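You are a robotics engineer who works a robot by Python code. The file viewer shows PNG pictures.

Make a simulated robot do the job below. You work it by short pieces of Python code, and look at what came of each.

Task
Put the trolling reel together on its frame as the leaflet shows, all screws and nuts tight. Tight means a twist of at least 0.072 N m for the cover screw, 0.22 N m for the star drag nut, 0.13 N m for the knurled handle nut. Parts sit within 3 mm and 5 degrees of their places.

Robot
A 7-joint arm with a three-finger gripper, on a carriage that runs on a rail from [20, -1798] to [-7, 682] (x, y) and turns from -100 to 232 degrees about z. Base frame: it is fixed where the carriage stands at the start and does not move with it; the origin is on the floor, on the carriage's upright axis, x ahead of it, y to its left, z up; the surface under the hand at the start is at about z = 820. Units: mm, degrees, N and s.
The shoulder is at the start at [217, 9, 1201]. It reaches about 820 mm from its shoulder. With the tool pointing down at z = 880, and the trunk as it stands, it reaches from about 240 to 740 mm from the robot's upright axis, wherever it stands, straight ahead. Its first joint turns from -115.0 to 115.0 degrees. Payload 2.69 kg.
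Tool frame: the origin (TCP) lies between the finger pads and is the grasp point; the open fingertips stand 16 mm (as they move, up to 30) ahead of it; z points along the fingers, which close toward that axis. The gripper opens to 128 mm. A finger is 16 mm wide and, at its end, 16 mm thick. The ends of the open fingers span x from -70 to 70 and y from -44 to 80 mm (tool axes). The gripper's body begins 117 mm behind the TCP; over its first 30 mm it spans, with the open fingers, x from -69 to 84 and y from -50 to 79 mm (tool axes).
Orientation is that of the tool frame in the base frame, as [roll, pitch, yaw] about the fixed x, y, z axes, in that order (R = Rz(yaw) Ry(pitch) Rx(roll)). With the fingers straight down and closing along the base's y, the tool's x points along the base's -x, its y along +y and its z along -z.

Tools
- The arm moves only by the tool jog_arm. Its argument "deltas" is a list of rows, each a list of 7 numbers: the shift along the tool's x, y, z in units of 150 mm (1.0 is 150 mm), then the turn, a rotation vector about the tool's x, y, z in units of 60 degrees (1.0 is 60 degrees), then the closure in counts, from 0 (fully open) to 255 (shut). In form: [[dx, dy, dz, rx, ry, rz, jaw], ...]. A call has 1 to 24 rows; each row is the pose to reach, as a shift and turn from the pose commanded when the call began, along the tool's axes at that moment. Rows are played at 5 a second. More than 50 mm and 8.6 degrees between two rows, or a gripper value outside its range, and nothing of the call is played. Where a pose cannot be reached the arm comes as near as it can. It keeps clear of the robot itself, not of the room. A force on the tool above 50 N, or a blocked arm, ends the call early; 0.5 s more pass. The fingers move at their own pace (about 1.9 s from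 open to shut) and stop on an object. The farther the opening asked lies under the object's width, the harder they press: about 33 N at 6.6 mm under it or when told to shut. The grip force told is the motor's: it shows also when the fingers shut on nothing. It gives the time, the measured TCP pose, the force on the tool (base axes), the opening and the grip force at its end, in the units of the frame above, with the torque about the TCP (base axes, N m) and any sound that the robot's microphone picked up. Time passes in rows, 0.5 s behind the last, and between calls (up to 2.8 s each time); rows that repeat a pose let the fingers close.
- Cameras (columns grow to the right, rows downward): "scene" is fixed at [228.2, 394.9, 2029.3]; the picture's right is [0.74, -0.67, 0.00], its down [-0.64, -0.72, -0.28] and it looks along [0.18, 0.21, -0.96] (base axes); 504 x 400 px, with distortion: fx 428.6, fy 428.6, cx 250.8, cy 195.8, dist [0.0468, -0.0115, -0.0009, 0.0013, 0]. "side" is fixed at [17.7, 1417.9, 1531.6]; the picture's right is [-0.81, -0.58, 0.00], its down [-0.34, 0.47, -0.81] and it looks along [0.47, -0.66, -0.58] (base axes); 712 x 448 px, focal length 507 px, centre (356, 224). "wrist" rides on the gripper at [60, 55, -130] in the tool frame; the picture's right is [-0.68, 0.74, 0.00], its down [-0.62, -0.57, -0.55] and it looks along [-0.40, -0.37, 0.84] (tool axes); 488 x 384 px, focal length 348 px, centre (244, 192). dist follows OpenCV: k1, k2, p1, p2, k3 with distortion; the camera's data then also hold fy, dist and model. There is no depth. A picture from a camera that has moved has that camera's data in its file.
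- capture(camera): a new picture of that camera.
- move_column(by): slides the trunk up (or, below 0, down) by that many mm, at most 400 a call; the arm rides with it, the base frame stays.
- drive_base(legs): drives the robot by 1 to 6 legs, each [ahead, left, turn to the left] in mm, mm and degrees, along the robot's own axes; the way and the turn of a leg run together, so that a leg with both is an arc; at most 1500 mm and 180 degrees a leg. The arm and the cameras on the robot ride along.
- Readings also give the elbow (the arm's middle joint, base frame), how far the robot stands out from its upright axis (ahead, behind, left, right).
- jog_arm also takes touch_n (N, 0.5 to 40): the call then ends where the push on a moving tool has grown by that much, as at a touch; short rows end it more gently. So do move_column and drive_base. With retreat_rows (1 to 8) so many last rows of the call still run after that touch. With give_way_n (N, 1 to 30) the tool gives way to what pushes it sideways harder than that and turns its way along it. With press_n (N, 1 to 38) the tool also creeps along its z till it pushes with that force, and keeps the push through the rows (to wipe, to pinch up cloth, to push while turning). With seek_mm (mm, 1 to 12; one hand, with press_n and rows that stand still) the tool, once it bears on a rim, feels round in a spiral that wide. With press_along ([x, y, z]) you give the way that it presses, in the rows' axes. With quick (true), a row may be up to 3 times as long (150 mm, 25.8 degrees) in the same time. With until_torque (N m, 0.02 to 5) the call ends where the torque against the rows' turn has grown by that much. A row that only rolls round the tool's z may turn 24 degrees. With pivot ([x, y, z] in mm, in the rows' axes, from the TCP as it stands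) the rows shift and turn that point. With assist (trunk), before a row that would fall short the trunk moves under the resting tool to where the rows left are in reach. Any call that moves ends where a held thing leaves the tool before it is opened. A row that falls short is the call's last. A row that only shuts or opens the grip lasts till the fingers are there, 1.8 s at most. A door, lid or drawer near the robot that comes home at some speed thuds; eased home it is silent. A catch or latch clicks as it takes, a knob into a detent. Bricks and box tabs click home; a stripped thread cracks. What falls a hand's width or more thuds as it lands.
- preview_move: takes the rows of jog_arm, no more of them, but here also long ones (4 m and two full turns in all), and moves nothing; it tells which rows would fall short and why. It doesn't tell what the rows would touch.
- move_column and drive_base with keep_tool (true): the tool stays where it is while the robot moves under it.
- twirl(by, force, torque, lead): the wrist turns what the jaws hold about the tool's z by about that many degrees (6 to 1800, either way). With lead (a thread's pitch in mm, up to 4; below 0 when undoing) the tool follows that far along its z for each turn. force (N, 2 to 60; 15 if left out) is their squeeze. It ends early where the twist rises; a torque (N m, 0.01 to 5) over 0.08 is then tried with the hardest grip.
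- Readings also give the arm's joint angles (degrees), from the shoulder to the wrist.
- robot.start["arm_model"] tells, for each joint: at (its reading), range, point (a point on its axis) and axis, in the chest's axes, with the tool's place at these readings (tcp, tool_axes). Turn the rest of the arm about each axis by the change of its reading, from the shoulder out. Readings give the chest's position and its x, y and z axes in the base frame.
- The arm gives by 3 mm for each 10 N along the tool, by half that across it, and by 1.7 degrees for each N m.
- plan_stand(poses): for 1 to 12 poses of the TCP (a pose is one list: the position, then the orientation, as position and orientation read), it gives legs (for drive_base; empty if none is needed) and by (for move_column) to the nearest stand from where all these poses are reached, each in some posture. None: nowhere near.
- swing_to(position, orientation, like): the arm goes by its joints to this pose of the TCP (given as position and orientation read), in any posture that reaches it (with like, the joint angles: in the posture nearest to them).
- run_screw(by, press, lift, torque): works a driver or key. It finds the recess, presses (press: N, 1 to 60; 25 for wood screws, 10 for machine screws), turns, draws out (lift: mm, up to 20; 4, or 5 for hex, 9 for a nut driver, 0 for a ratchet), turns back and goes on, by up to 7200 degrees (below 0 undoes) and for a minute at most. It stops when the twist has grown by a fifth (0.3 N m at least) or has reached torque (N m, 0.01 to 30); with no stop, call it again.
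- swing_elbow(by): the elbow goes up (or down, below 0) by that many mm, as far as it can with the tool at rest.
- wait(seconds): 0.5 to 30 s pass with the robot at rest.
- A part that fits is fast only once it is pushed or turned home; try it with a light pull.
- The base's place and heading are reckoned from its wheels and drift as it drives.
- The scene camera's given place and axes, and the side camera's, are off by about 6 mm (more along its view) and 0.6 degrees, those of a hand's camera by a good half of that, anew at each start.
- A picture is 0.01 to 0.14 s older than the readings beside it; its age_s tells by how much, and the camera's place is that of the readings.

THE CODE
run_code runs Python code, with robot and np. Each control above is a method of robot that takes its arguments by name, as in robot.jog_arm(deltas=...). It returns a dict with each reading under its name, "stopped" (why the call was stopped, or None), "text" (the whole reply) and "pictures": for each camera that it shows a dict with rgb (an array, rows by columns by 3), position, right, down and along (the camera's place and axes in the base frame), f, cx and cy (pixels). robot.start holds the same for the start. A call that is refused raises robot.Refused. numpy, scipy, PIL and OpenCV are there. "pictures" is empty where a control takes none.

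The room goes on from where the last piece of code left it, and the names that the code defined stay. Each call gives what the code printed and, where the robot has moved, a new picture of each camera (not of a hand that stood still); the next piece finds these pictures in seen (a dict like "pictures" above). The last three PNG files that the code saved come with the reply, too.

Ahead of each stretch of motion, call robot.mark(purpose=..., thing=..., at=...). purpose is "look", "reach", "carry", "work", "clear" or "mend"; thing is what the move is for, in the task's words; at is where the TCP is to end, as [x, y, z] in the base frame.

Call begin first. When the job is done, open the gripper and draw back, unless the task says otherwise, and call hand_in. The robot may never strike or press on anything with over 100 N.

Request:
begin()

```text
The code runs in /workdir/runs/start0.
time_s: 0.0
position: [572.7, 82.4, 1122.2]
orientation: [-180.0, 0.0, -180.0]
wrist_force: [-0.4, 0.1, -0.2]
torque: [0.02, 0.01, -0.03]
gripper_width: 128.1
grasp_force: 0.0
joint angles: [-3.2, -8.3, 21.8, 94.7, -21.0, 74.9, -9.4]
elbow: [353.6, 35.9, 1475.8]
trunk travel left (down, up): [-838.0, 152.0]
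robot x, y, heading: [-0.3, 1.2, -0.1]
stands out: [653.0, 219.0, 893.0, 2010.0]
chest position: [0.2, -0.8, 1221.2]
chest axes: [[1.0, 0.0, 0.0], [0.0, 1.0, 0.0], [0.0, 0.0, 1.0]]
at 0 s; pictures: scene, wrist, side
```

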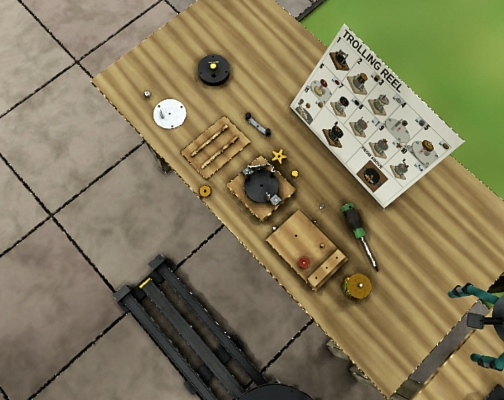

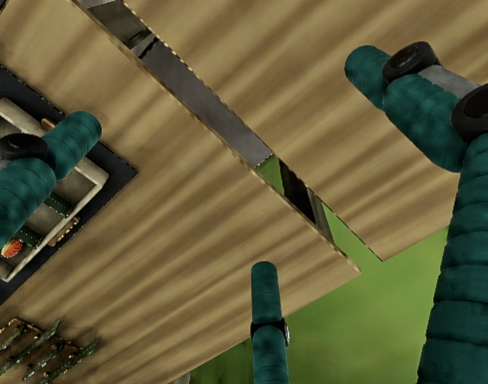

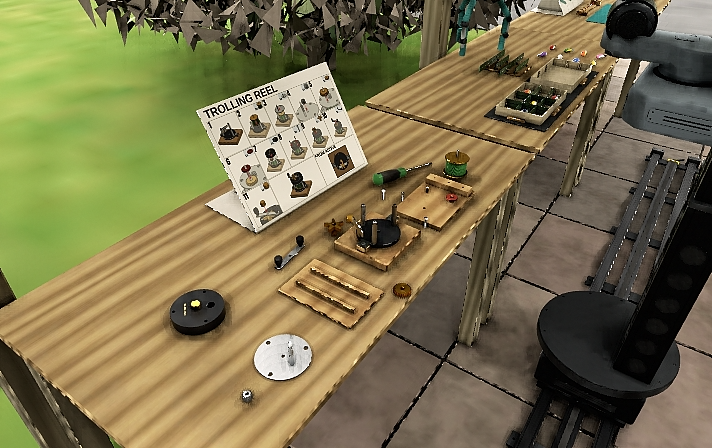

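```python
import numpy as np, cv2, json
from PIL import Image
s=robot.start
for k,v in s.items():
    if k!='pictures': print(k, v)
for c,p in s['pictures'].items():
    print(c,{k:(v if k!='rgb' else v.shape) for k,v in p.items()})
def save(img,name,box=None,sc=3):
    im=Image.fromarray(np.asarray(img).astype(np.uint8))
    if box: im=im.crop(box)
    im=im.resize((int(im.width*sc),int(im.height*sc)),Image.LANCZOS)
    im.save(name)
save(s['pictures']['scene']['rgb'],'a.png',(120,30,400,320),4)
save(s['pictures']['side']['rgb'],'b.png',(150,130,500,420),4)
save(s['pictures']['side']['rgb'],'c.png',(190,55,380,240),6)
```

```text
stopped None
text time_s: 0.0
position: [572.7, 82.4, 1122.2]
orientation: [-180.0, 0.0, -180.0]
wrist_force: [-0.4, 0.1, -0.2]
torque: [0.02, 0.01, -0.03]
gripper_width: 128.1
grasp_force: 0.0
joint angles: [-3.2, -8.3, 21.8, 94.7, -21.0, 74.9, -9.4]
elbow: [353.6, 35.9, 1475.8]
trunk travel left (down, up): [-838.0, 152.0]
robot x, y, heading: [-0.3, 1.2, -0.1]
stands out: [653.0, 219.0, 893.0, 2010.0]
chest position: [0.2, -0.8, 1221.2]
chest axes: [[1.0, 0.0, 0.0], [0.0, 1.0, 0.0], [0.0, 0.0, 1.0]]
time_s 0.0
position [572.7, 82.4, 1122.2]
orientation [-180.0, 0.0, -180.0]
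wrist_force [-0.4, 0.1, -0.2]
torque [0.02, 0.01, -0.03]
gripper_width 128.1
grasp_force 0.0
joint angles [-3.2, -8.3, 21.8, 94.7, -21.0, 74.9, -9.4]
elbow [353.6, 35.9, 1475.8]
trunk travel left (down, up) [-838.0, 152.0]
robot x, y, heading [-0.3, 1.2, -0.1]
stands out [653.0, 219.0, 893.0, 2010.0]
chest position [0.2, -0.8, 1221.2]
chest axes [[1.0, 0.0, 0.0], [0.0, 1.0, 0.0], [0.0, 0.0, 1.0]]
arm_model {'at': [-3.25, -8.32, 21.79, 94.67, -20.96, 74.9, -9.4], 'range': [[-112.0, 112.0], [-135.0, 135.0], [-18.0, 155.0], [2.0, 147.0], [-164.0, 164.0], [-164.0, 164.0], [-172.0, 172.0]], 'point': [[60.0, 0.0, -100.0], [216.8, 8.9, -20.0], [216.8, 8.9, 0.0], [353.1, 36.8, 253.7], [433.9, 53.3, 251.9], [572.9, 81.8, 181.2], [572.9, 81.8, 111.2]], 'axis': [[0.0, 0.0, -1.0], [0.0, 0.0, -1.0], [-0.2005, 0.9797, 0.0], [-0.2005, 0.9797, 0.0], [0.8771, 0.1795, -0.4456], [0.1414, 0.8543, -0.5002], [0.0, 0.0, -1.0]], 'slides': [False, False, False, False, False, False, False], 'tcp': [572.9, 81.8, -98.8], 'tool_axes': [[-1.0, 0.0, 0.0], [0.0, 1.0, 0.0], [0.0, 0.0, -1.0]]}
scene {'position': array([ 228.2,  394.9, 2029.3]), 'right': array([ 0.7446, -0.6675,  0.    ]), 'down': array([-0.6414, -0.7156, -0.2764]), 'along': array([ 0.1845,  0.2058, -0.961 ]), 'f': 428.6, 'cx': 250.8, 'cy': 195.8, 'fy': 428.6, 'dist': array([ 0.0468, -0.0115, -0.0009,  0.0013,  0.    ]), 'model': 'radial', 'age_s': 0.117, 'rgb': (400, 504, 3)}
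wrist {'position': array([ 512.9,  136.9, 1253.2]), 'right': array([6.775e-01, 7.356e-01, 1.000e-04]), 'down': array([ 0.6154, -0.5668,  0.5479]), 'along': array([ 0.403 , -0.3711, -0.8366]), 'f': 347.5, 'cx': 244.0, 'cy': 192.0, 'age_s': 0.098, 'rgb': (384, 488, 3)}
side {'position': array([  17.7, 1417.9, 1531.6]), 'right': array([-0.8118, -0.5839,  0.    ]), 'down': array([-0.3409,  0.474 , -0.8119]), 'along': array([ 0.4741, -0.6591, -0.5838]), 'f': 507.3, 'cx': 356.0, 'cy': 224.0, 'age_s': 0.092, 'rgb': (448, 712, 3)}
at 0 s; pictures: a.png, b.png, c.png
```

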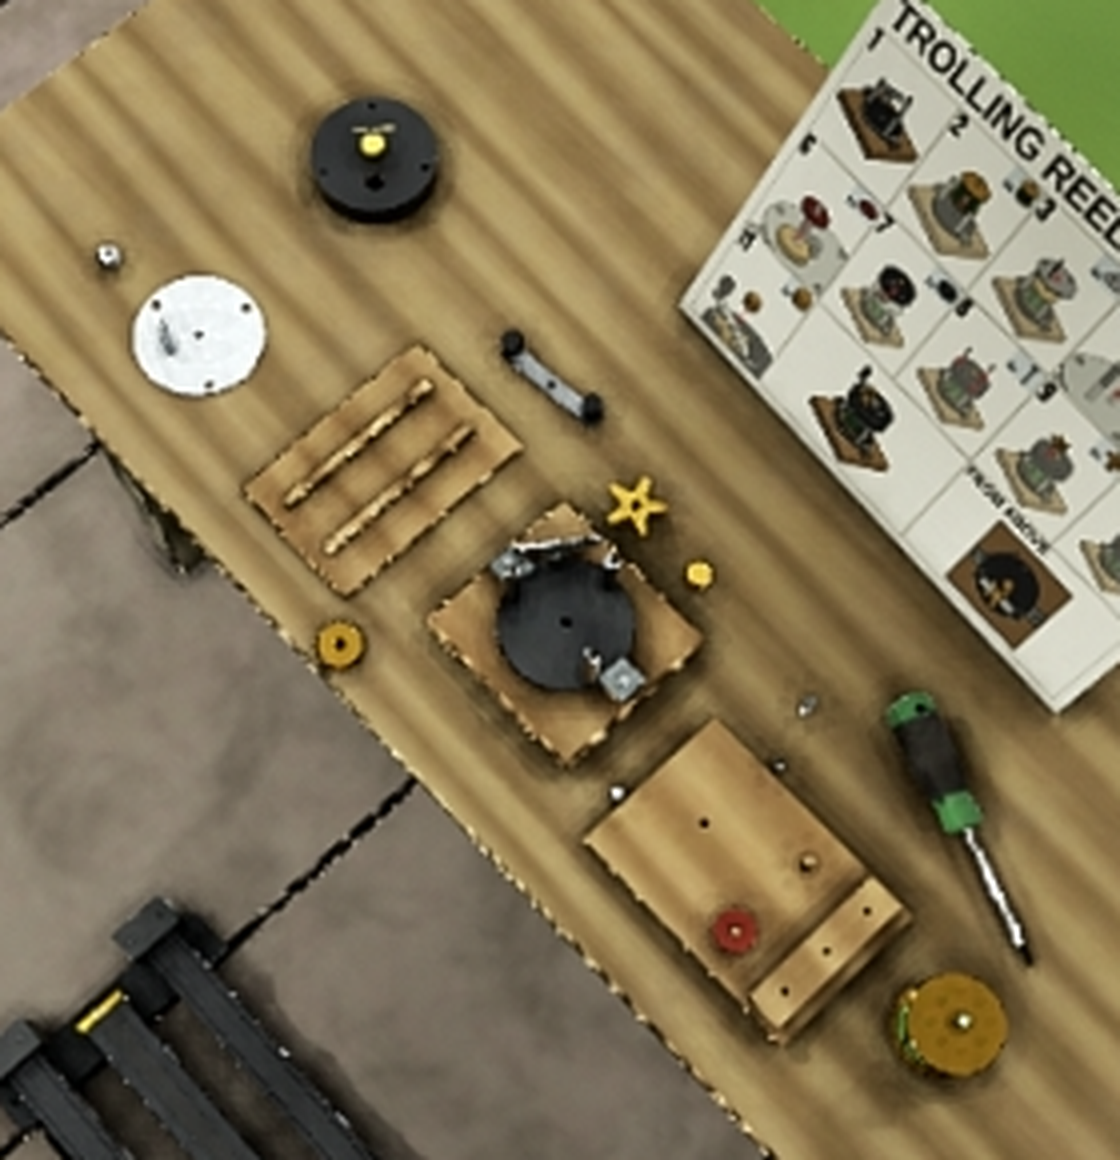

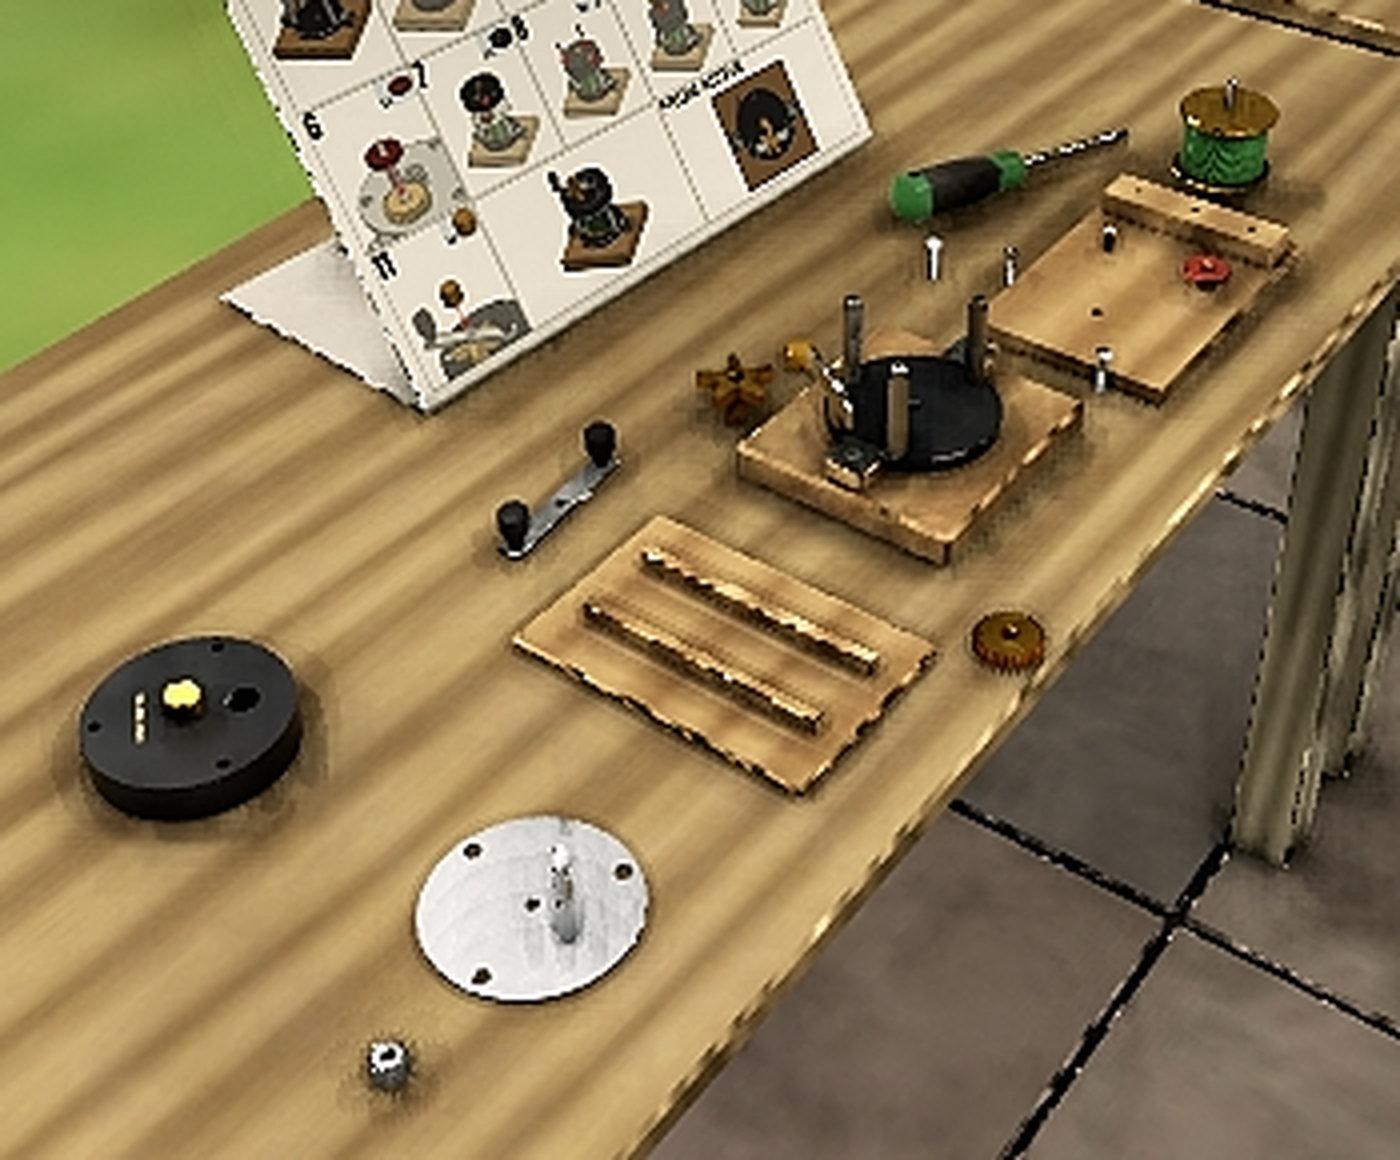

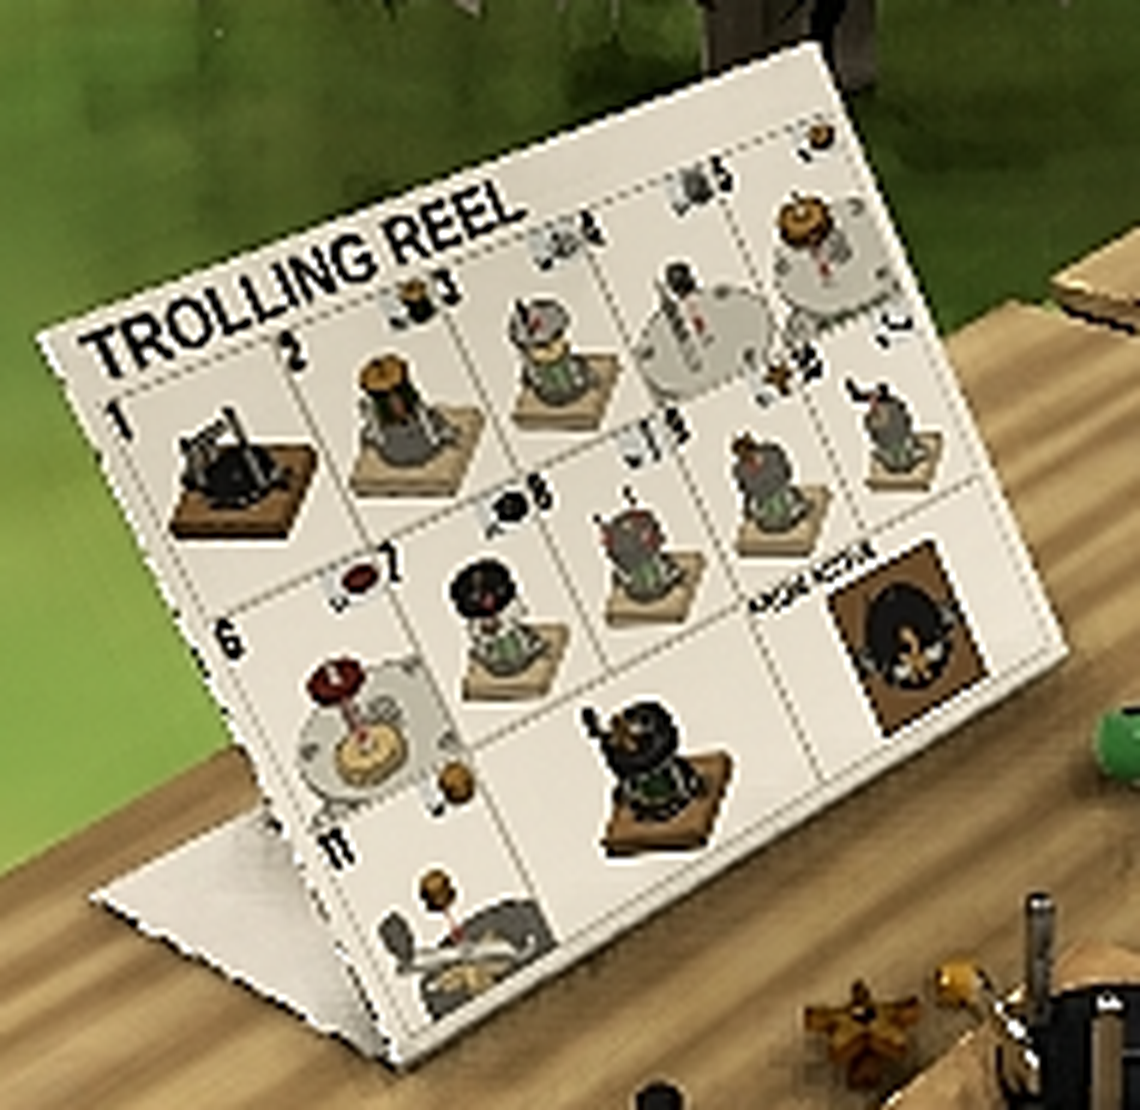

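```python
from scipy.spatial.transform import Rotation as Rot
def ray(p,u,v):
    if 'dist' in p and p.get('dist') is not None:
        K=np.array([[p['f'],0,p['cx']],[0,p.get('fy',p['f']),p['cy']],[0,0,1.]])
        x,y=cv2.undistortPoints(np.array([[[u,v]]],float),K,np.array(p['dist'],float))[0,0]
    else:
        x=(u-p['cx'])/p['f']; y=(v-p['cy'])/p['f']
    d=np.array(p['right'])*x+np.array(p['down'])*y+np.array(p['along'])
    return np.array(p['position'],float), d/np.linalg.norm(d)
def onz(p,u,v,z):
    o,d=ray(p,u,v); return o+d*(z-o[2])/d[2]
def proj(p,X):
    X=np.atleast_2d(np.array(X,float))-np.array(p['position'])
    c=np.stack([X@np.array(p['right']),X@np.array(p['down']),X@np.array(p['along'])],1)
    x=c[:,0]/c[:,2]; y=c[:,1]/c[:,2]
    if p.get('dist') is not None:
        k1,k2,p1,p2,k3=p['dist']; r2=x*x+y*y; k=1+k1*r2+k2*r2**2+k3*r2**3
        x,y=x*k+2*p1*x*y+p2*(r2+2*x*x), y*k+p1*(r2+2*y*y)+2*p2*x*y
    return np.stack([x*p['f']+p['cx'],y*p.get('fy',p['f'])+p['cy']],1).squeeze()
def tri(*obs):
    A=np.zeros((3,3));b=np.zeros(3);rs=[]
    for p,u,v in obs:
        o,d=ray(p,u,v); M=np.eye(3)-np.outer(d,d); A+=M;b+=M@o;rs.append((o,M))
    X=np.linalg.solve(A,b)
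    return X.round(1),[round(float(np.linalg.norm(M@(X-o))),1) for o,M in rs]
SC=s['pictures']['scene']; SD=s['pictures']['side']
def a(u,v): return (SC,120+u/4-0.5,30+v/4-0.5)
def b(u,v): return (SD,150+u/4-0.5,130+v/4-0.5)
pts={'plate hole':((198,335),(532,904)),'plate h1':((157,305),(482,975)),'plate h2':((246,308),(472,851)),'plate h3':((209,386),(623,871)),
'cover cap':((372,144),(181,693)),'cover hole':((374,182),(243,699)),'pinion':((108,255),(388,1056)),'gear':((340,644),(1010,632)),
'frame hole':((566,622),(913,402)),'star':((636,504),(733,380)),'nut':((699,573),(797,352)),'handle hole':((550,384),(560,501)),
'knob1':((512,343),(512,514)),'knob2':((593,406),(599,434)),'red':((736,931),(1207,266)),'spool tip':((964,1021),(1231,82)),
'screwA':((616,792),(1104,354)),'screwB':((807,706),(934,241)),'screwC':((781,765),(1011,252)),'peg':((808,861),(1109,232)),'hole':((704,823),(1097,312)),
'drv tip':((1029,961),(1127,133)),'drv end':((905,700),(903,200)),
'base c1':((428,622),(946,545)),'base c2':((563,503),(738,453)),'base c3':((567,762),(1081,404)),
'post1':((611,562),(853,299)),'post2':((590,655),(977,299)),'post3':((505,563),(899,367)),
'rack c1':((244,490),(799,793)),'rack c2':((420,345),(514,641)),'rack c3':((523,447),(661,517)),'rack c4':((345,595),(936,654))}
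for k,(pa,pb) in pts.items(): print(k,*tri(a(*pa),b(*pb)))
def c(u,v): return (SD,190+u/6-0.5,55+v/6-0.5)
for k,pa,pc in [('TL',(345,24),(38,335)),('TR',(465,142),(815,42)),('BR',(384,208),(1068,655)),('BL',(290,107),(400,1070))]:
    print(k,*tri((SC,*pa),c(*pc)))
```

```text
plate hole [ 453.5 1018.8  831.8] [7.1, 7.1]
plate h1 [ 445.4 1059.1  832.2] [6.5, 6.5]
plate h2 [ 495.5 1012.3  831.6] [7.0, 7.0]
plate h3 [433.7 980.9 830.4] [7.6, 7.6]
cover cap [ 649.6 1040.   862.5] [6.7, 6.7]
cover hole [ 633.2 1019.6  851.7] [6.8, 6.8]
pinion [ 442.9 1113.5  840.2] [7.1, 7.1]
gear [374.1 754.6 835.9] [6.6, 6.6]
frame hole [501.7 652.  861.8] [6.5, 6.5]
star [602.  686.5 854.8] [6.2, 6.2]
nut [605.7 620.4 835.2] [6.2, 6.2]
handle hole [626.6 807.4 834. ] [6.8, 6.8]
knob1 [622.7 846.  852.2] [7.6, 7.6]
knob2 [632.7 766.6 851.6] [6.7, 6.7]
red [441.8 412.2 849.8] [6.3, 6.3]
spool tip [501.9 272.5 900.5] [6.0, 6.0]
screwA [445.2 537.7 853.1] [5.7, 5.7]
screwB [589.7 494.  854.5] [7.8, 7.8]
screwC [545.5 475.2 853.6] [6.9, 6.9]
peg [511.4 413.7 850.4] [5.5, 5.5]
hole [479.5 482.  838.4] [6.3, 6.3]
drv tip [579.7 263.6 833. ] [5.3, 5.3]
drv end [645.  450.6 845.2] [5.4, 5.4]
base c1 [432.2 723.3 841.8] [7.1, 7.1]
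base c2 [566.9 726.4 843. ] [7.0, 7.0]
base c3 [436.1 577.9 844.7] [6.3, 6.3]
post1 [542.3 652.2 914.4] [7.0, 7.0]
post2 [486.7 612.4 914.6] [7.3, 7.3]
post3 [483.8 697.7 920.4] [4.6, 4.6]
rack c1 [399.4 897.4 828.9] [7.0, 7.0]
rack c2 [575.3 899.9 829.6] [6.6, 6.6]
rack c3 [577.1 783.  830.9] [6.0, 6.0]
rack c4 [400.8 782.9 828.4] [5.3, 5.3]
TL [ 897.8  779.4 1088.2] [5.3, 5.3]
TR [ 873.7  361.5 1089.1] [4.8, 4.8]
BR [724.2 371.1 831.1] [5.7, 5.7]
BL [746.6 787.9 828.6] [7.3, 7.3]
at 0 s; pictures: none, as the robot has not moved
```

```python
import time
def cap(cam,n=1):
    ims=[];p=None
    for i in range(n):
        r=robot.capture(camera=cam); p=r['pictures'][cam]; ims.append(p['rgb'].astype(np.float32))
    p=dict(p); p['rgb']=np.mean(ims,0); return p
r=robot.capture(camera='scene'); print(r.keys(), r['text'])
SC=cap('scene',6); SD=cap('side',6)
def rect(p,quad,W=1390,H=1000):
    M=cv2.getPerspectiveTransform(np.float32(quad),np.float32([[0,0],[W,0],[W,H],[0,H]]))
    return np.clip(cv2.warpPerspective(p['rgb'].astype(np.float32),M,(W,H),flags=cv2.INTER_CUBIC),0,255)
save(rect(SC,[(345,24),(465,142),(384,208),(290,107)]),'a.png',sc=1)
save(rect(SD,[c(38,335)[1:],c(815,42)[1:],c(1068,655)[1:],c(400,1070)[1:]]),'b.png',sc=1)
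save(SD['rgb'],'c.png',(320,140,490,280),8)
P=[[502,272,870,180,0,180],[502,652,950,180,0,180],[650,1040,845,180,0,180],[443,1113,845,180,0,180],[374,755,845,180,0,180],[630,410,845,180,0,180]]
print(robot.plan_stand(poses=P))
print(robot.plan_stand(poses=P[1:5]))
```

```text
dict_keys(['stopped', 'text', 'taken', 'pictures']) taken
{'stopped': None, 'text': 'legs: None\nby: None', 'legs': None, 'by': None, 'pictures': {}}
{'stopped': None, 'text': 'legs: None\nby: None', 'legs': None, 'by': None, 'pictures': {}}
at 0 s; pictures: scene, wrist, side, a.png, b.png, c.png
```

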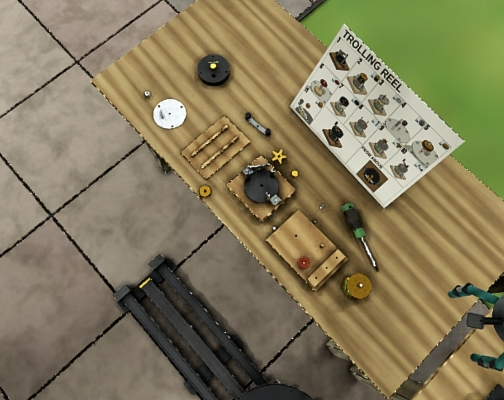

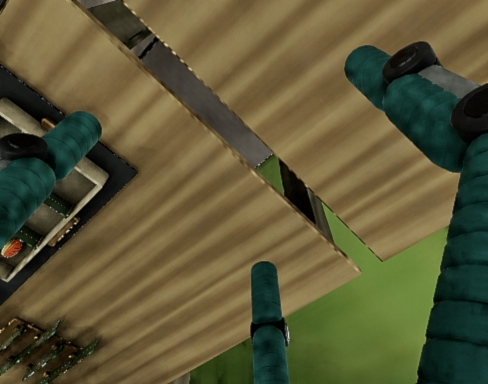

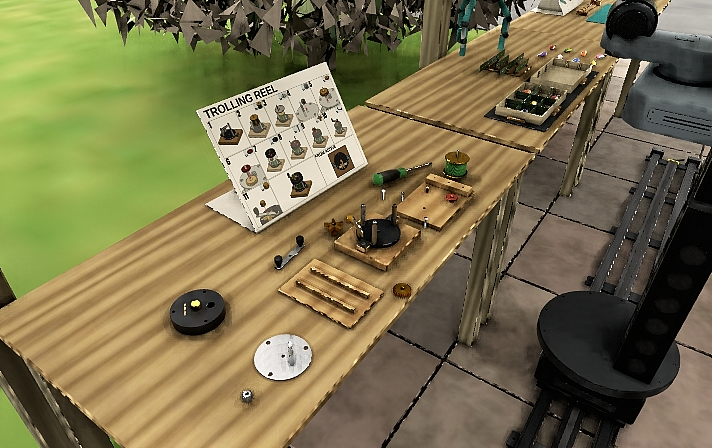

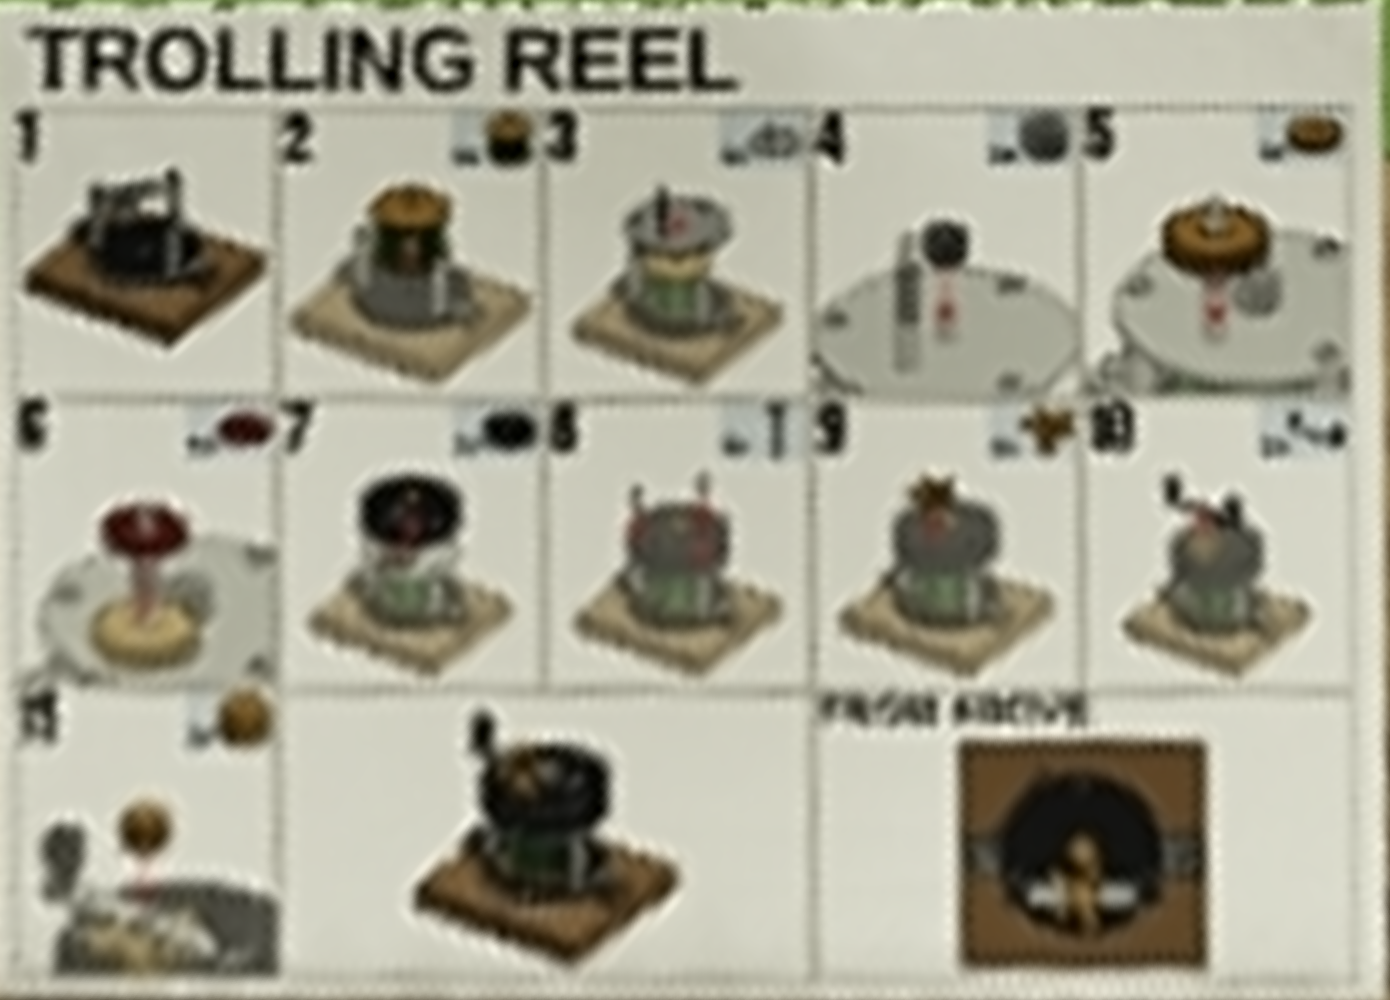

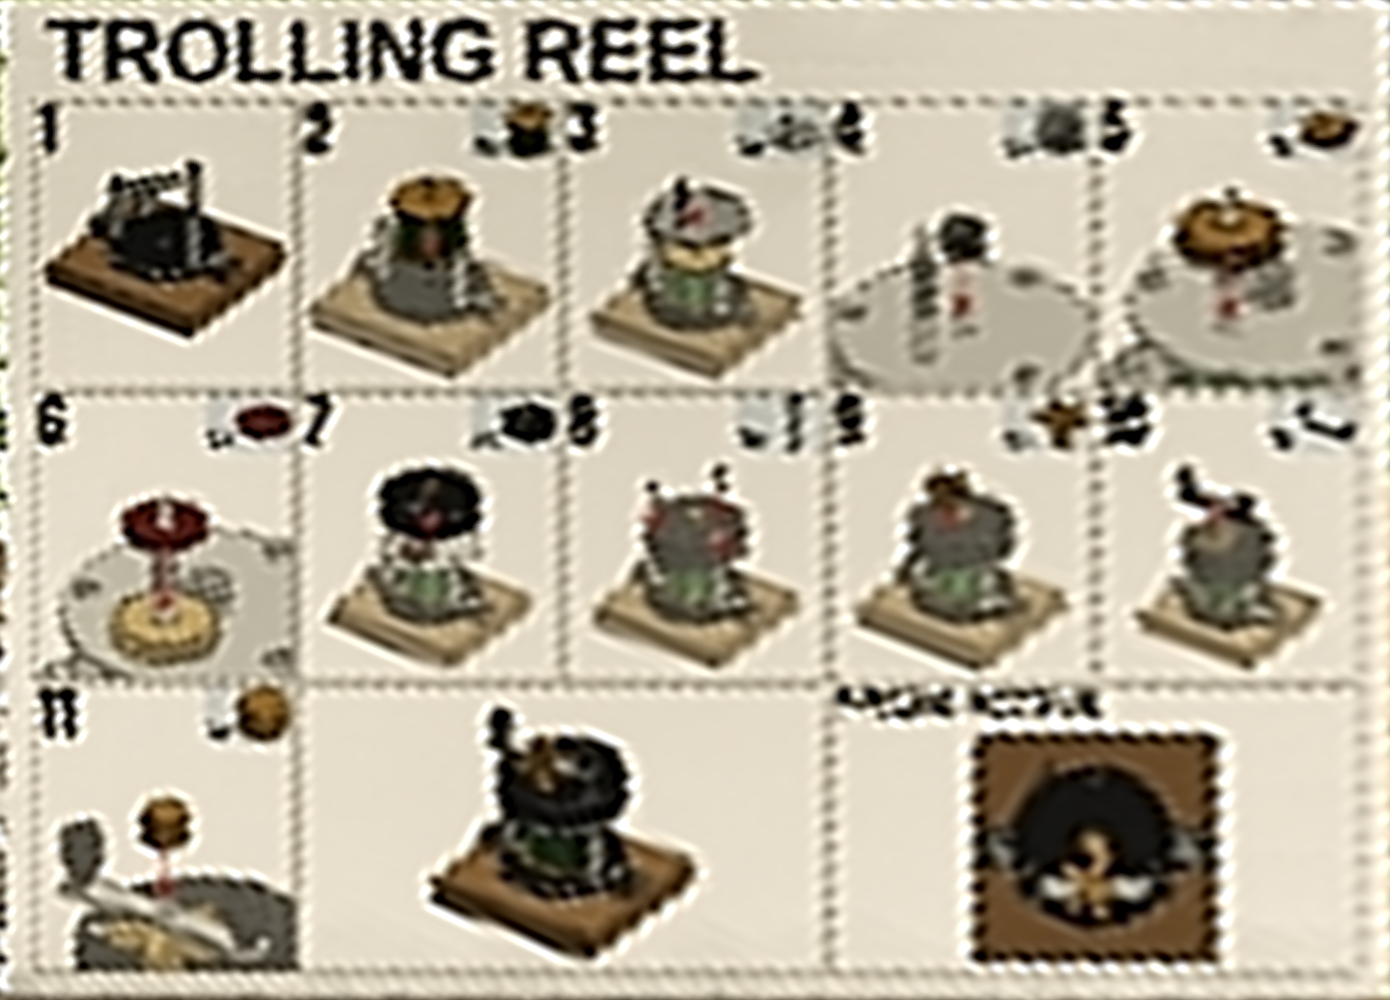

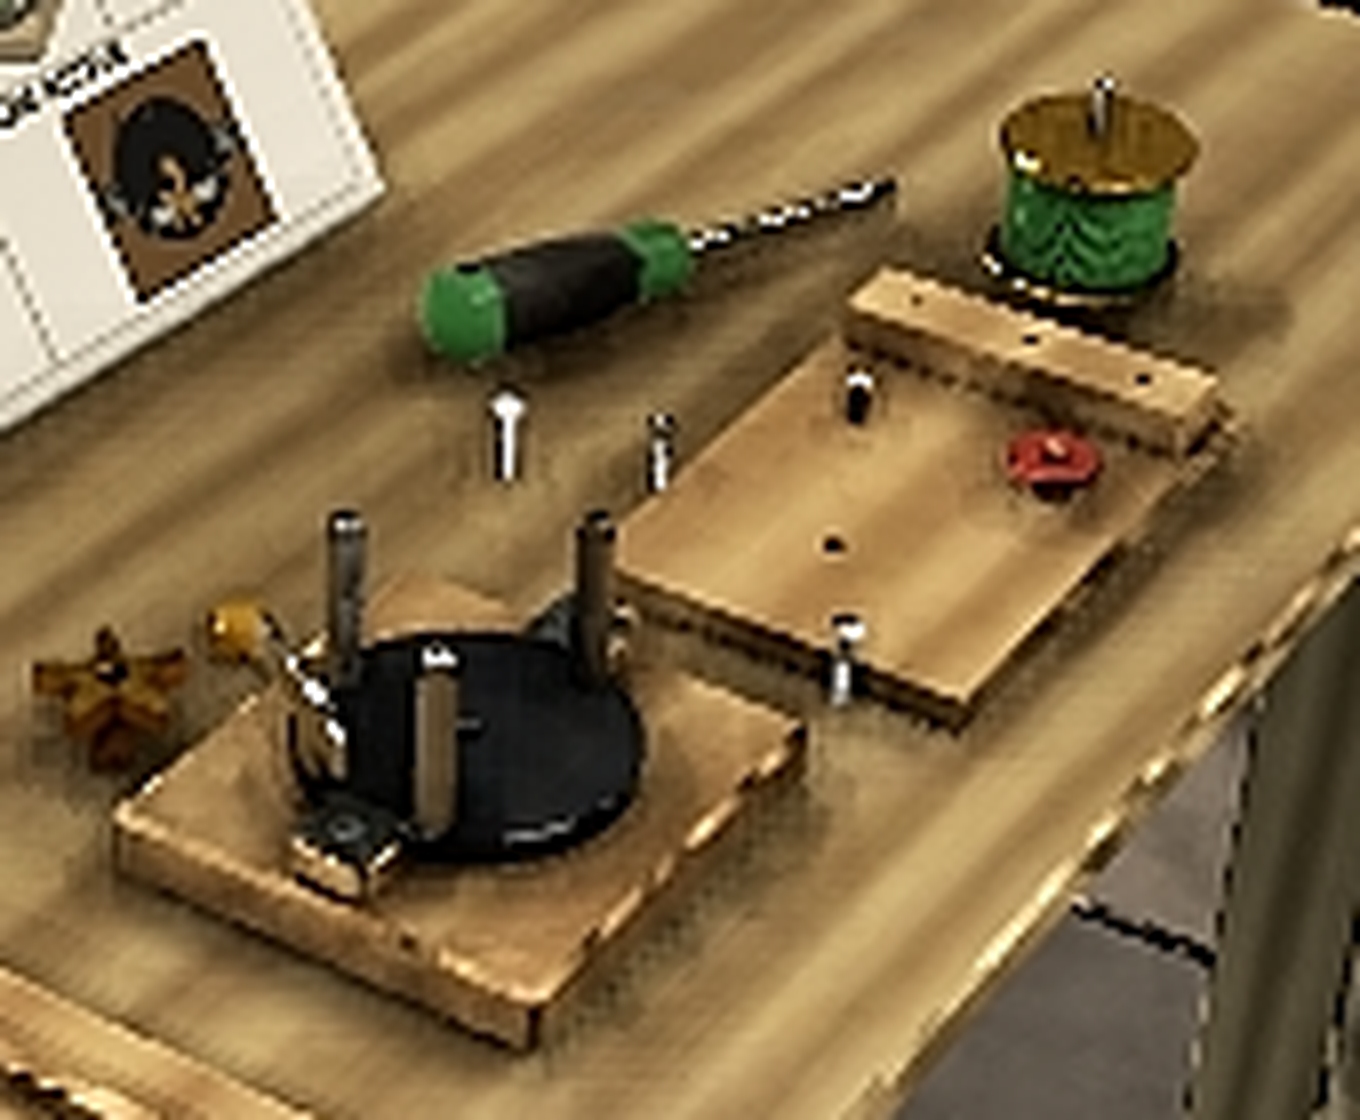

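```python
from scipy.optimize import least_squares
AM=s['arm_model']; q0=np.array(AM['at']); RG=np.array(AM['range'])
def fk(q,chest=(0,0,1221.2),head=0,pts=False):
    R=np.eye(3);t=np.zeros(3);P=[]
    for i in range(7):
        ax=np.array(AM['axis'][i]);ax=ax/np.linalg.norm(ax);pt=np.array(AM['point'][i])
        P.append(R@pt+t)
        Ri=Rot.from_rotvec(ax*np.radians(q[i]-q0[i])).as_matrix()
        t=t+R@(pt-Ri@pt); R=R@Ri
    H=Rot.from_euler('z',head,degrees=True).as_matrix()
    p=H@(R@np.array(AM['tcp'])+t)+np.array(chest); Rt=H@R@np.array(AM['tool_axes']).T
    if pts: return p,Rt,[H@x+np.array(chest) for x in P]
    return p,Rt
def Rdown(yaw): return Rot.from_euler('xyz',[180,0,yaw],degrees=True).as_matrix()
def ik(p,R,chest,head,qi=None):
    qi=q0 if qi is None else np.array(qi)
    def f(q):
        pp,RR=fk(q,chest,head); return np.r_[pp-p,Rot.from_matrix(RR@R.T).as_rotvec()*300,(q-qi)*0.002]
    r=least_squares(f,np.clip(qi,RG[:,0]+.1,RG[:,1]-.1),bounds=(RG[:,0],RG[:,1]))
    return r.x.round(1),round(float(np.linalg.norm(r.fun[:6])),1)
for head in (0,20,35):
  for cz in (1221,1150):
    print(head,cz)
    for p in P:
        print('  ',p[:3],*ik(np.array(p[:3]),Rdown(180),(-7,680,cz),head))
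for p in P: print(p[:3],robot.plan_stand(poses=[p])['text'].replace('\n',' '))
```

```text
0 1221
   [502, 272, 870] [ 37.    7.1  65.5  75.3 -11.9  45.6 -56. ] 0.0
   [502, 652, 950] [  6.1  -3.9  33.5 128.5  -5.2  20.7  -7.4] 0.0
   [650, 1040, 845] [-31.1  -0.   93.4  15.5 -23.4  81.6   7.7] 17.3
   [443, 1113, 845] [-33.1 -20.2  66.7  80.7  -9.7  37.8  43.6] 0.0
   [374, 755, 845] [ 20.4 -57.1  54.9 143.    5.2 -20.7  41.9] 0.0
   [630, 410, 845] [ 23.5   2.1  75.3  58.1 -14.4  54.3 -40. ] 0.0
0 1150
   [502, 272, 870] [ 37.4   6.6  55.5  77.7 -14.5  54.6 -58.5] 0.0
   [502, 652, 950] [  6.7  -4.8  21.  125.6 -10.   38.7 -11.9] 0.0
   [650, 1040, 845] [-31.1  -0.   85.7  15.5 -27.5  92.3   3.6] 11.4
   [443, 1113, 845] [-33.2 -20.1  55.8  84.7 -12.   46.   41.3] 0.0
   [374, 755, 845] [ 21.6 -58.8  36.5 147.    1.   -4.1  38.3] 0.0
   [630, 410, 845] [ 23.6   2.   64.8  63.2 -16.4  60.9 -42. ] 0.0
20 1221
   [502, 272, 870] [ 53.8  12.9  68.9  66.5 -13.7  51.9 -60.3] 0.0
   [502, 652, 950] [ 19.2  10.6  34.2 126.7  -5.6  22.1 -15.3] 0.0
   [650, 1040, 845] [ -9.5  -0.   93.4  15.5 -23.6  82.4   5.8] 12.0
   [443, 1113, 845] [-19.5  -9.4  64.3  87.7  -8.3  32.6  40.6] 0.0
   [374, 755, 845] [ 36.  -45.4  55.8 147.    6.7 -26.4  36. ] 0.0
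   [630, 410, 845] [ 41.7   6.4  78.8  49.7 -16.2  60.3 -44.3] 0.0
20 1150
   [502, 272, 870] [ 54.   12.5  59.1  69.2 -16.2  60.4 -62.8] 0.0
   [502, 652, 950] [ 21.2   7.5  21.9 124.1 -10.2  39.5 -18.9] 0.0
   [650, 1040, 845] [ -9.5  -0.   85.8  15.5 -27.9  93.2   1.6] 6.1
   [443, 1113, 845] [-19.5  -9.5  53.1  91.4 -10.7  41.2  38.3] 0.0
   [374, 755, 845] [ 45.4 -59.1  36.5 147.    1.   -4.1  34.8] 0.0
   [630, 410, 845] [ 41.3   6.9  68.   55.6 -18.   66.1 -46.3] 0.0
35 1221
   [502, 272, 870] [ 67.7  14.8  72.5  57.8 -15.5  58.1 -63. ] 0.0
   [502, 652, 950] [ 28.8  20.8  35.6 122.9  -6.3  24.9 -21. ] 0.0
   [650, 1040, 845] [  6.8  -0.   93.4  15.5 -23.7  82.4   4.5] 11.8
   [443, 1113, 845] [-9.7 -0.2 63.5 90.  -7.8 30.8 37. ] 0.0
   [374, 755, 845] [ -8.1  60.2  54.5 140.6   4.4 -17.5 -12.7] 0.0
   [630, 410, 845] [ 57.4   6.6  83.5  38.4 -18.7  68.2 -47.6] 0.0
35 1150
   [502, 272, 870] [ 67.7  14.8  62.8  60.8 -18.   66.1 -65.5] 0.0
   [502, 652, 950] [ 31.7  16.6  23.6 120.8 -10.7  41.4 -24. ] 0.0
   [650, 1040, 845] [  6.8  -0.   85.8  15.5 -27.9  93.2   0.3] 5.8
   [443, 1113, 845] [ -9.4  -0.6  52.2  93.7 -10.2  39.6  34.8] 0.0
   [374, 755, 845] [ -4.9  55.8  36.5 147.    1.   -4.1 -14.8] 0.0
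   [630, 410, 845] [ 56.1   8.2  72.2  46.1 -20.2  72.7 -49.5] 0.0
[502, 272, 870] legs: [] by: 0.0
[502, 652, 950] legs: [[-4.0, 366.7, 0.0]] by: 0.0
[650, 1040, 845] legs: None by: None
[443, 1113, 845] legs: [[-7.3, 666.7, 0.0], [0.0, 0.0, 30.0]] by: 0.0
[374, 755, 845] legs: [[-4.0, 366.7, 0.0]] by: 0.0
[630, 410, 845] legs: [[-3.4, 309.9, 0.0]] by: 0.0
at 0 s; pictures: scene, wrist, side
```

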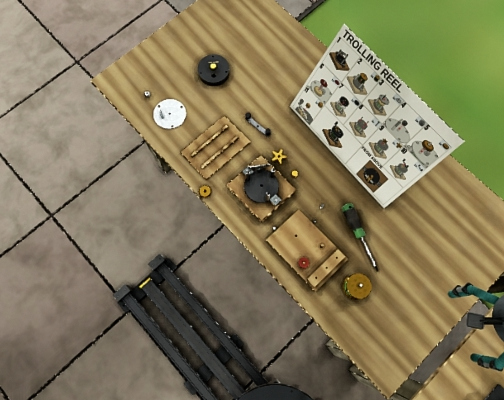

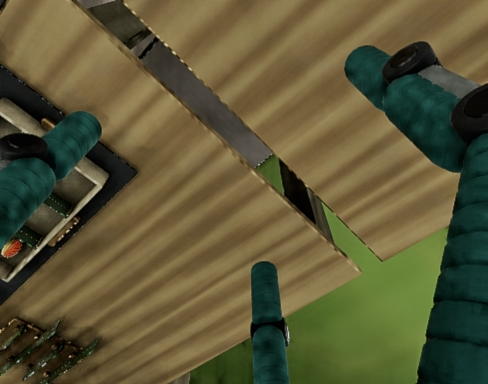

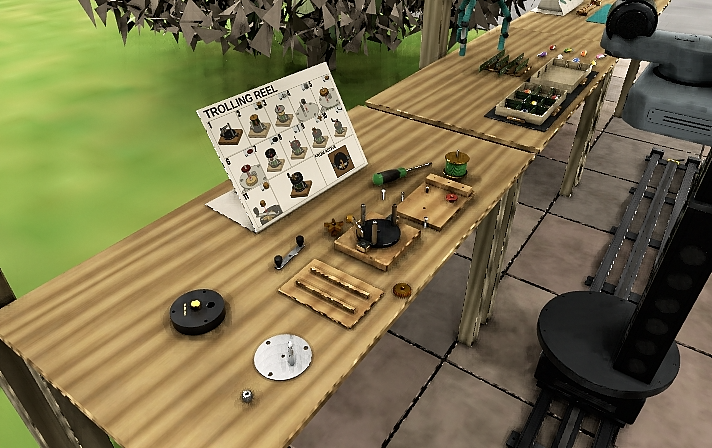

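```python
LOG=[]
def show(r):
    print({k:r[k] for k in ('stopped','time_s','position','orientation','wrist_force','torque','gripper_width','grasp_force','joint angles') if k in r})
    ex=[l for l in r['text'].split('\n') if l.split(':')[0] not in ('time_s','position','orientation','wrist_force','torque','gripper_width','grasp_force','joint angles','elbow','trunk travel left (down, up)','robot x, y, heading','stands out','chest position','chest axes')]
    if ex: print('   ',ex)
robot.mark(purpose='reach',thing='spool',at=[502,272,875])
r=robot.drive_base(legs=[[-6.2,676,0]]); print(r['text'])
r=robot.drive_base(legs=[[0,0,20]],keep_tool=True); print(r['text'])
last=r
```

```text
time_s: 4.0
position: [566.9, 756.1, 1122.7]
orientation: [-180.0, 0.0, 179.6]
wrist_force: [0.6, 1.0, 0.9]
torque: [-0.02, 0.04, 0.0]
gripper_width: 128.1
grasp_force: 0.0
joint angles: [-3.3, -8.3, 21.8, 94.7, -21.0, 74.9, -9.4]
elbow: [347.4, 713.2, 1476.4]
trunk travel left (down, up): [-838.0, 152.0]
robot x, y, heading: [-6.3, 678.6, -0.5]
stands out: [653.0, 219.0, 253.0, 2689.0]
chest position: [-6.2, 679.8, 1221.7]
chest axes: [[1.0, -0.008, -0.0002], [0.008, 1.0, -0.0006], [0.0002, 0.0006, 1.0]]
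time_s: 7.4
position: [567.0, 759.2, 1121.8]
orientation: [179.8, -0.1, 180.0]
wrist_force: [-0.9, -0.2, 0.6]
torque: [0.01, -0.01, 0.05]
gripper_width: 128.1
grasp_force: 0.1
joint angles: [12.5, 1.2, 21.8, 94.7, -20.9, 74.9, -14.7]
elbow: [341.5, 733.7, 1472.3]
trunk travel left (down, up): [-838.0, 152.0]
robot x, y, heading: [-9.8, 679.7, 20.0]
stands out: [640.0, 1002.0, 252.0, 2577.0]
chest position: [-6.4, 679.3, 1221.7]
chest axes: [[0.9403, 0.3404, -0.0001], [-0.3404, 0.9403, -0.0001], [0.0, 0.0001, 1.0]]
at 7 s; pictures: scene, wrist, side
```

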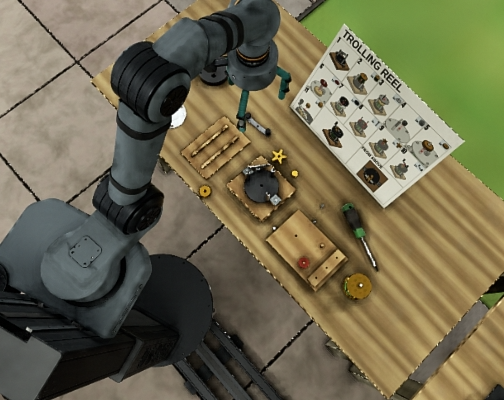

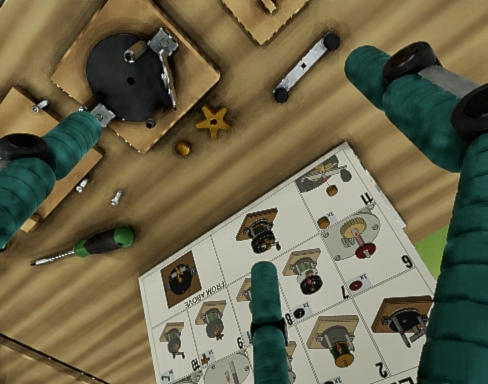

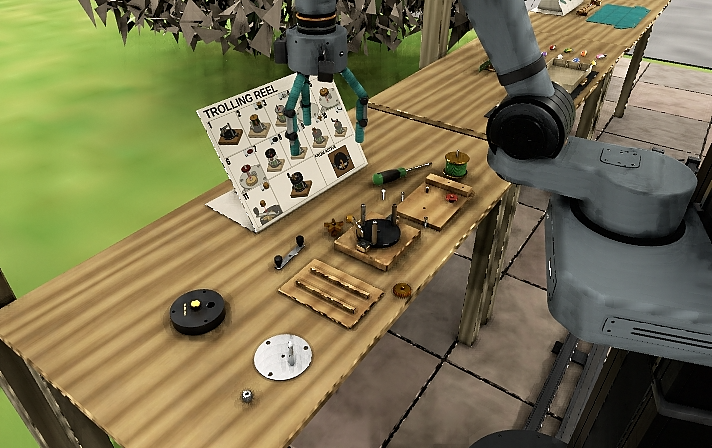

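```python
V={}
def snap(name,n=4,r=None):
    p=cap('wrist',n); r=r or last
    p['tcp']=np.array(r['position']); p['R']=Rot.from_euler('xyz',r['orientation'],degrees=True).as_matrix(); p['w']=r['gripper_width']
    V[name]=p; return p
p=snap('v0'); print({k:v for k,v in p.items() if k!='rgb'})
print(p['R'].T@(p['position']-p['tcp']), p['R'].T@p['right'],p['R'].T@p['down'],p['R'].T@p['along'])
q=proj(p,[[902,779,1080],[878,361,1081],[728,371,822],[750,788,820]]); print(q)
save(rect(p,q),'a.png',sc=1)
save(p['rgb'],'b.png',(0,0,250,280),5)
save(p['rgb'],'c.png',(180,0,380,170),6)
```

```text
{'position': array([ 507.4,  815.6, 1251.8]), 'right': array([0.6766, 0.7363, 0.0013]), 'down': array([ 0.6153, -0.5665,  0.5483]), 'along': array([ 0.4045, -0.3702, -0.8364]), 'f': 347.5, 'cx': 244.0, 'cy': 192.0, 'age_s': 0.097, 'tcp': array([ 567. ,  759.2, 1121.8]), 'R': array([[-9.99998477e-01,  6.09233293e-06, -1.74531773e-03],
       [ 1.22464447e-16,  9.99993908e-01,  3.49065142e-03],
       [ 1.74532837e-03,  3.49064610e-03, -9.99992385e-01]]), 'w': 128.1}
[  59.82680191   56.85307728 -129.69811632] [-6.76596701e-01  7.36304174e-01  8.92945591e-05] [-0.6143421  -0.56457888 -0.55134717] [-0.40595918 -0.37311486  0.83439541]
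[[507.00543422 377.70853621]
 [180.54128689 487.38431651]
 [142.77152722 278.09006466]
 [350.03219274 138.82196873]]
at 7 s; pictures: a.png, b.png, c.png
```

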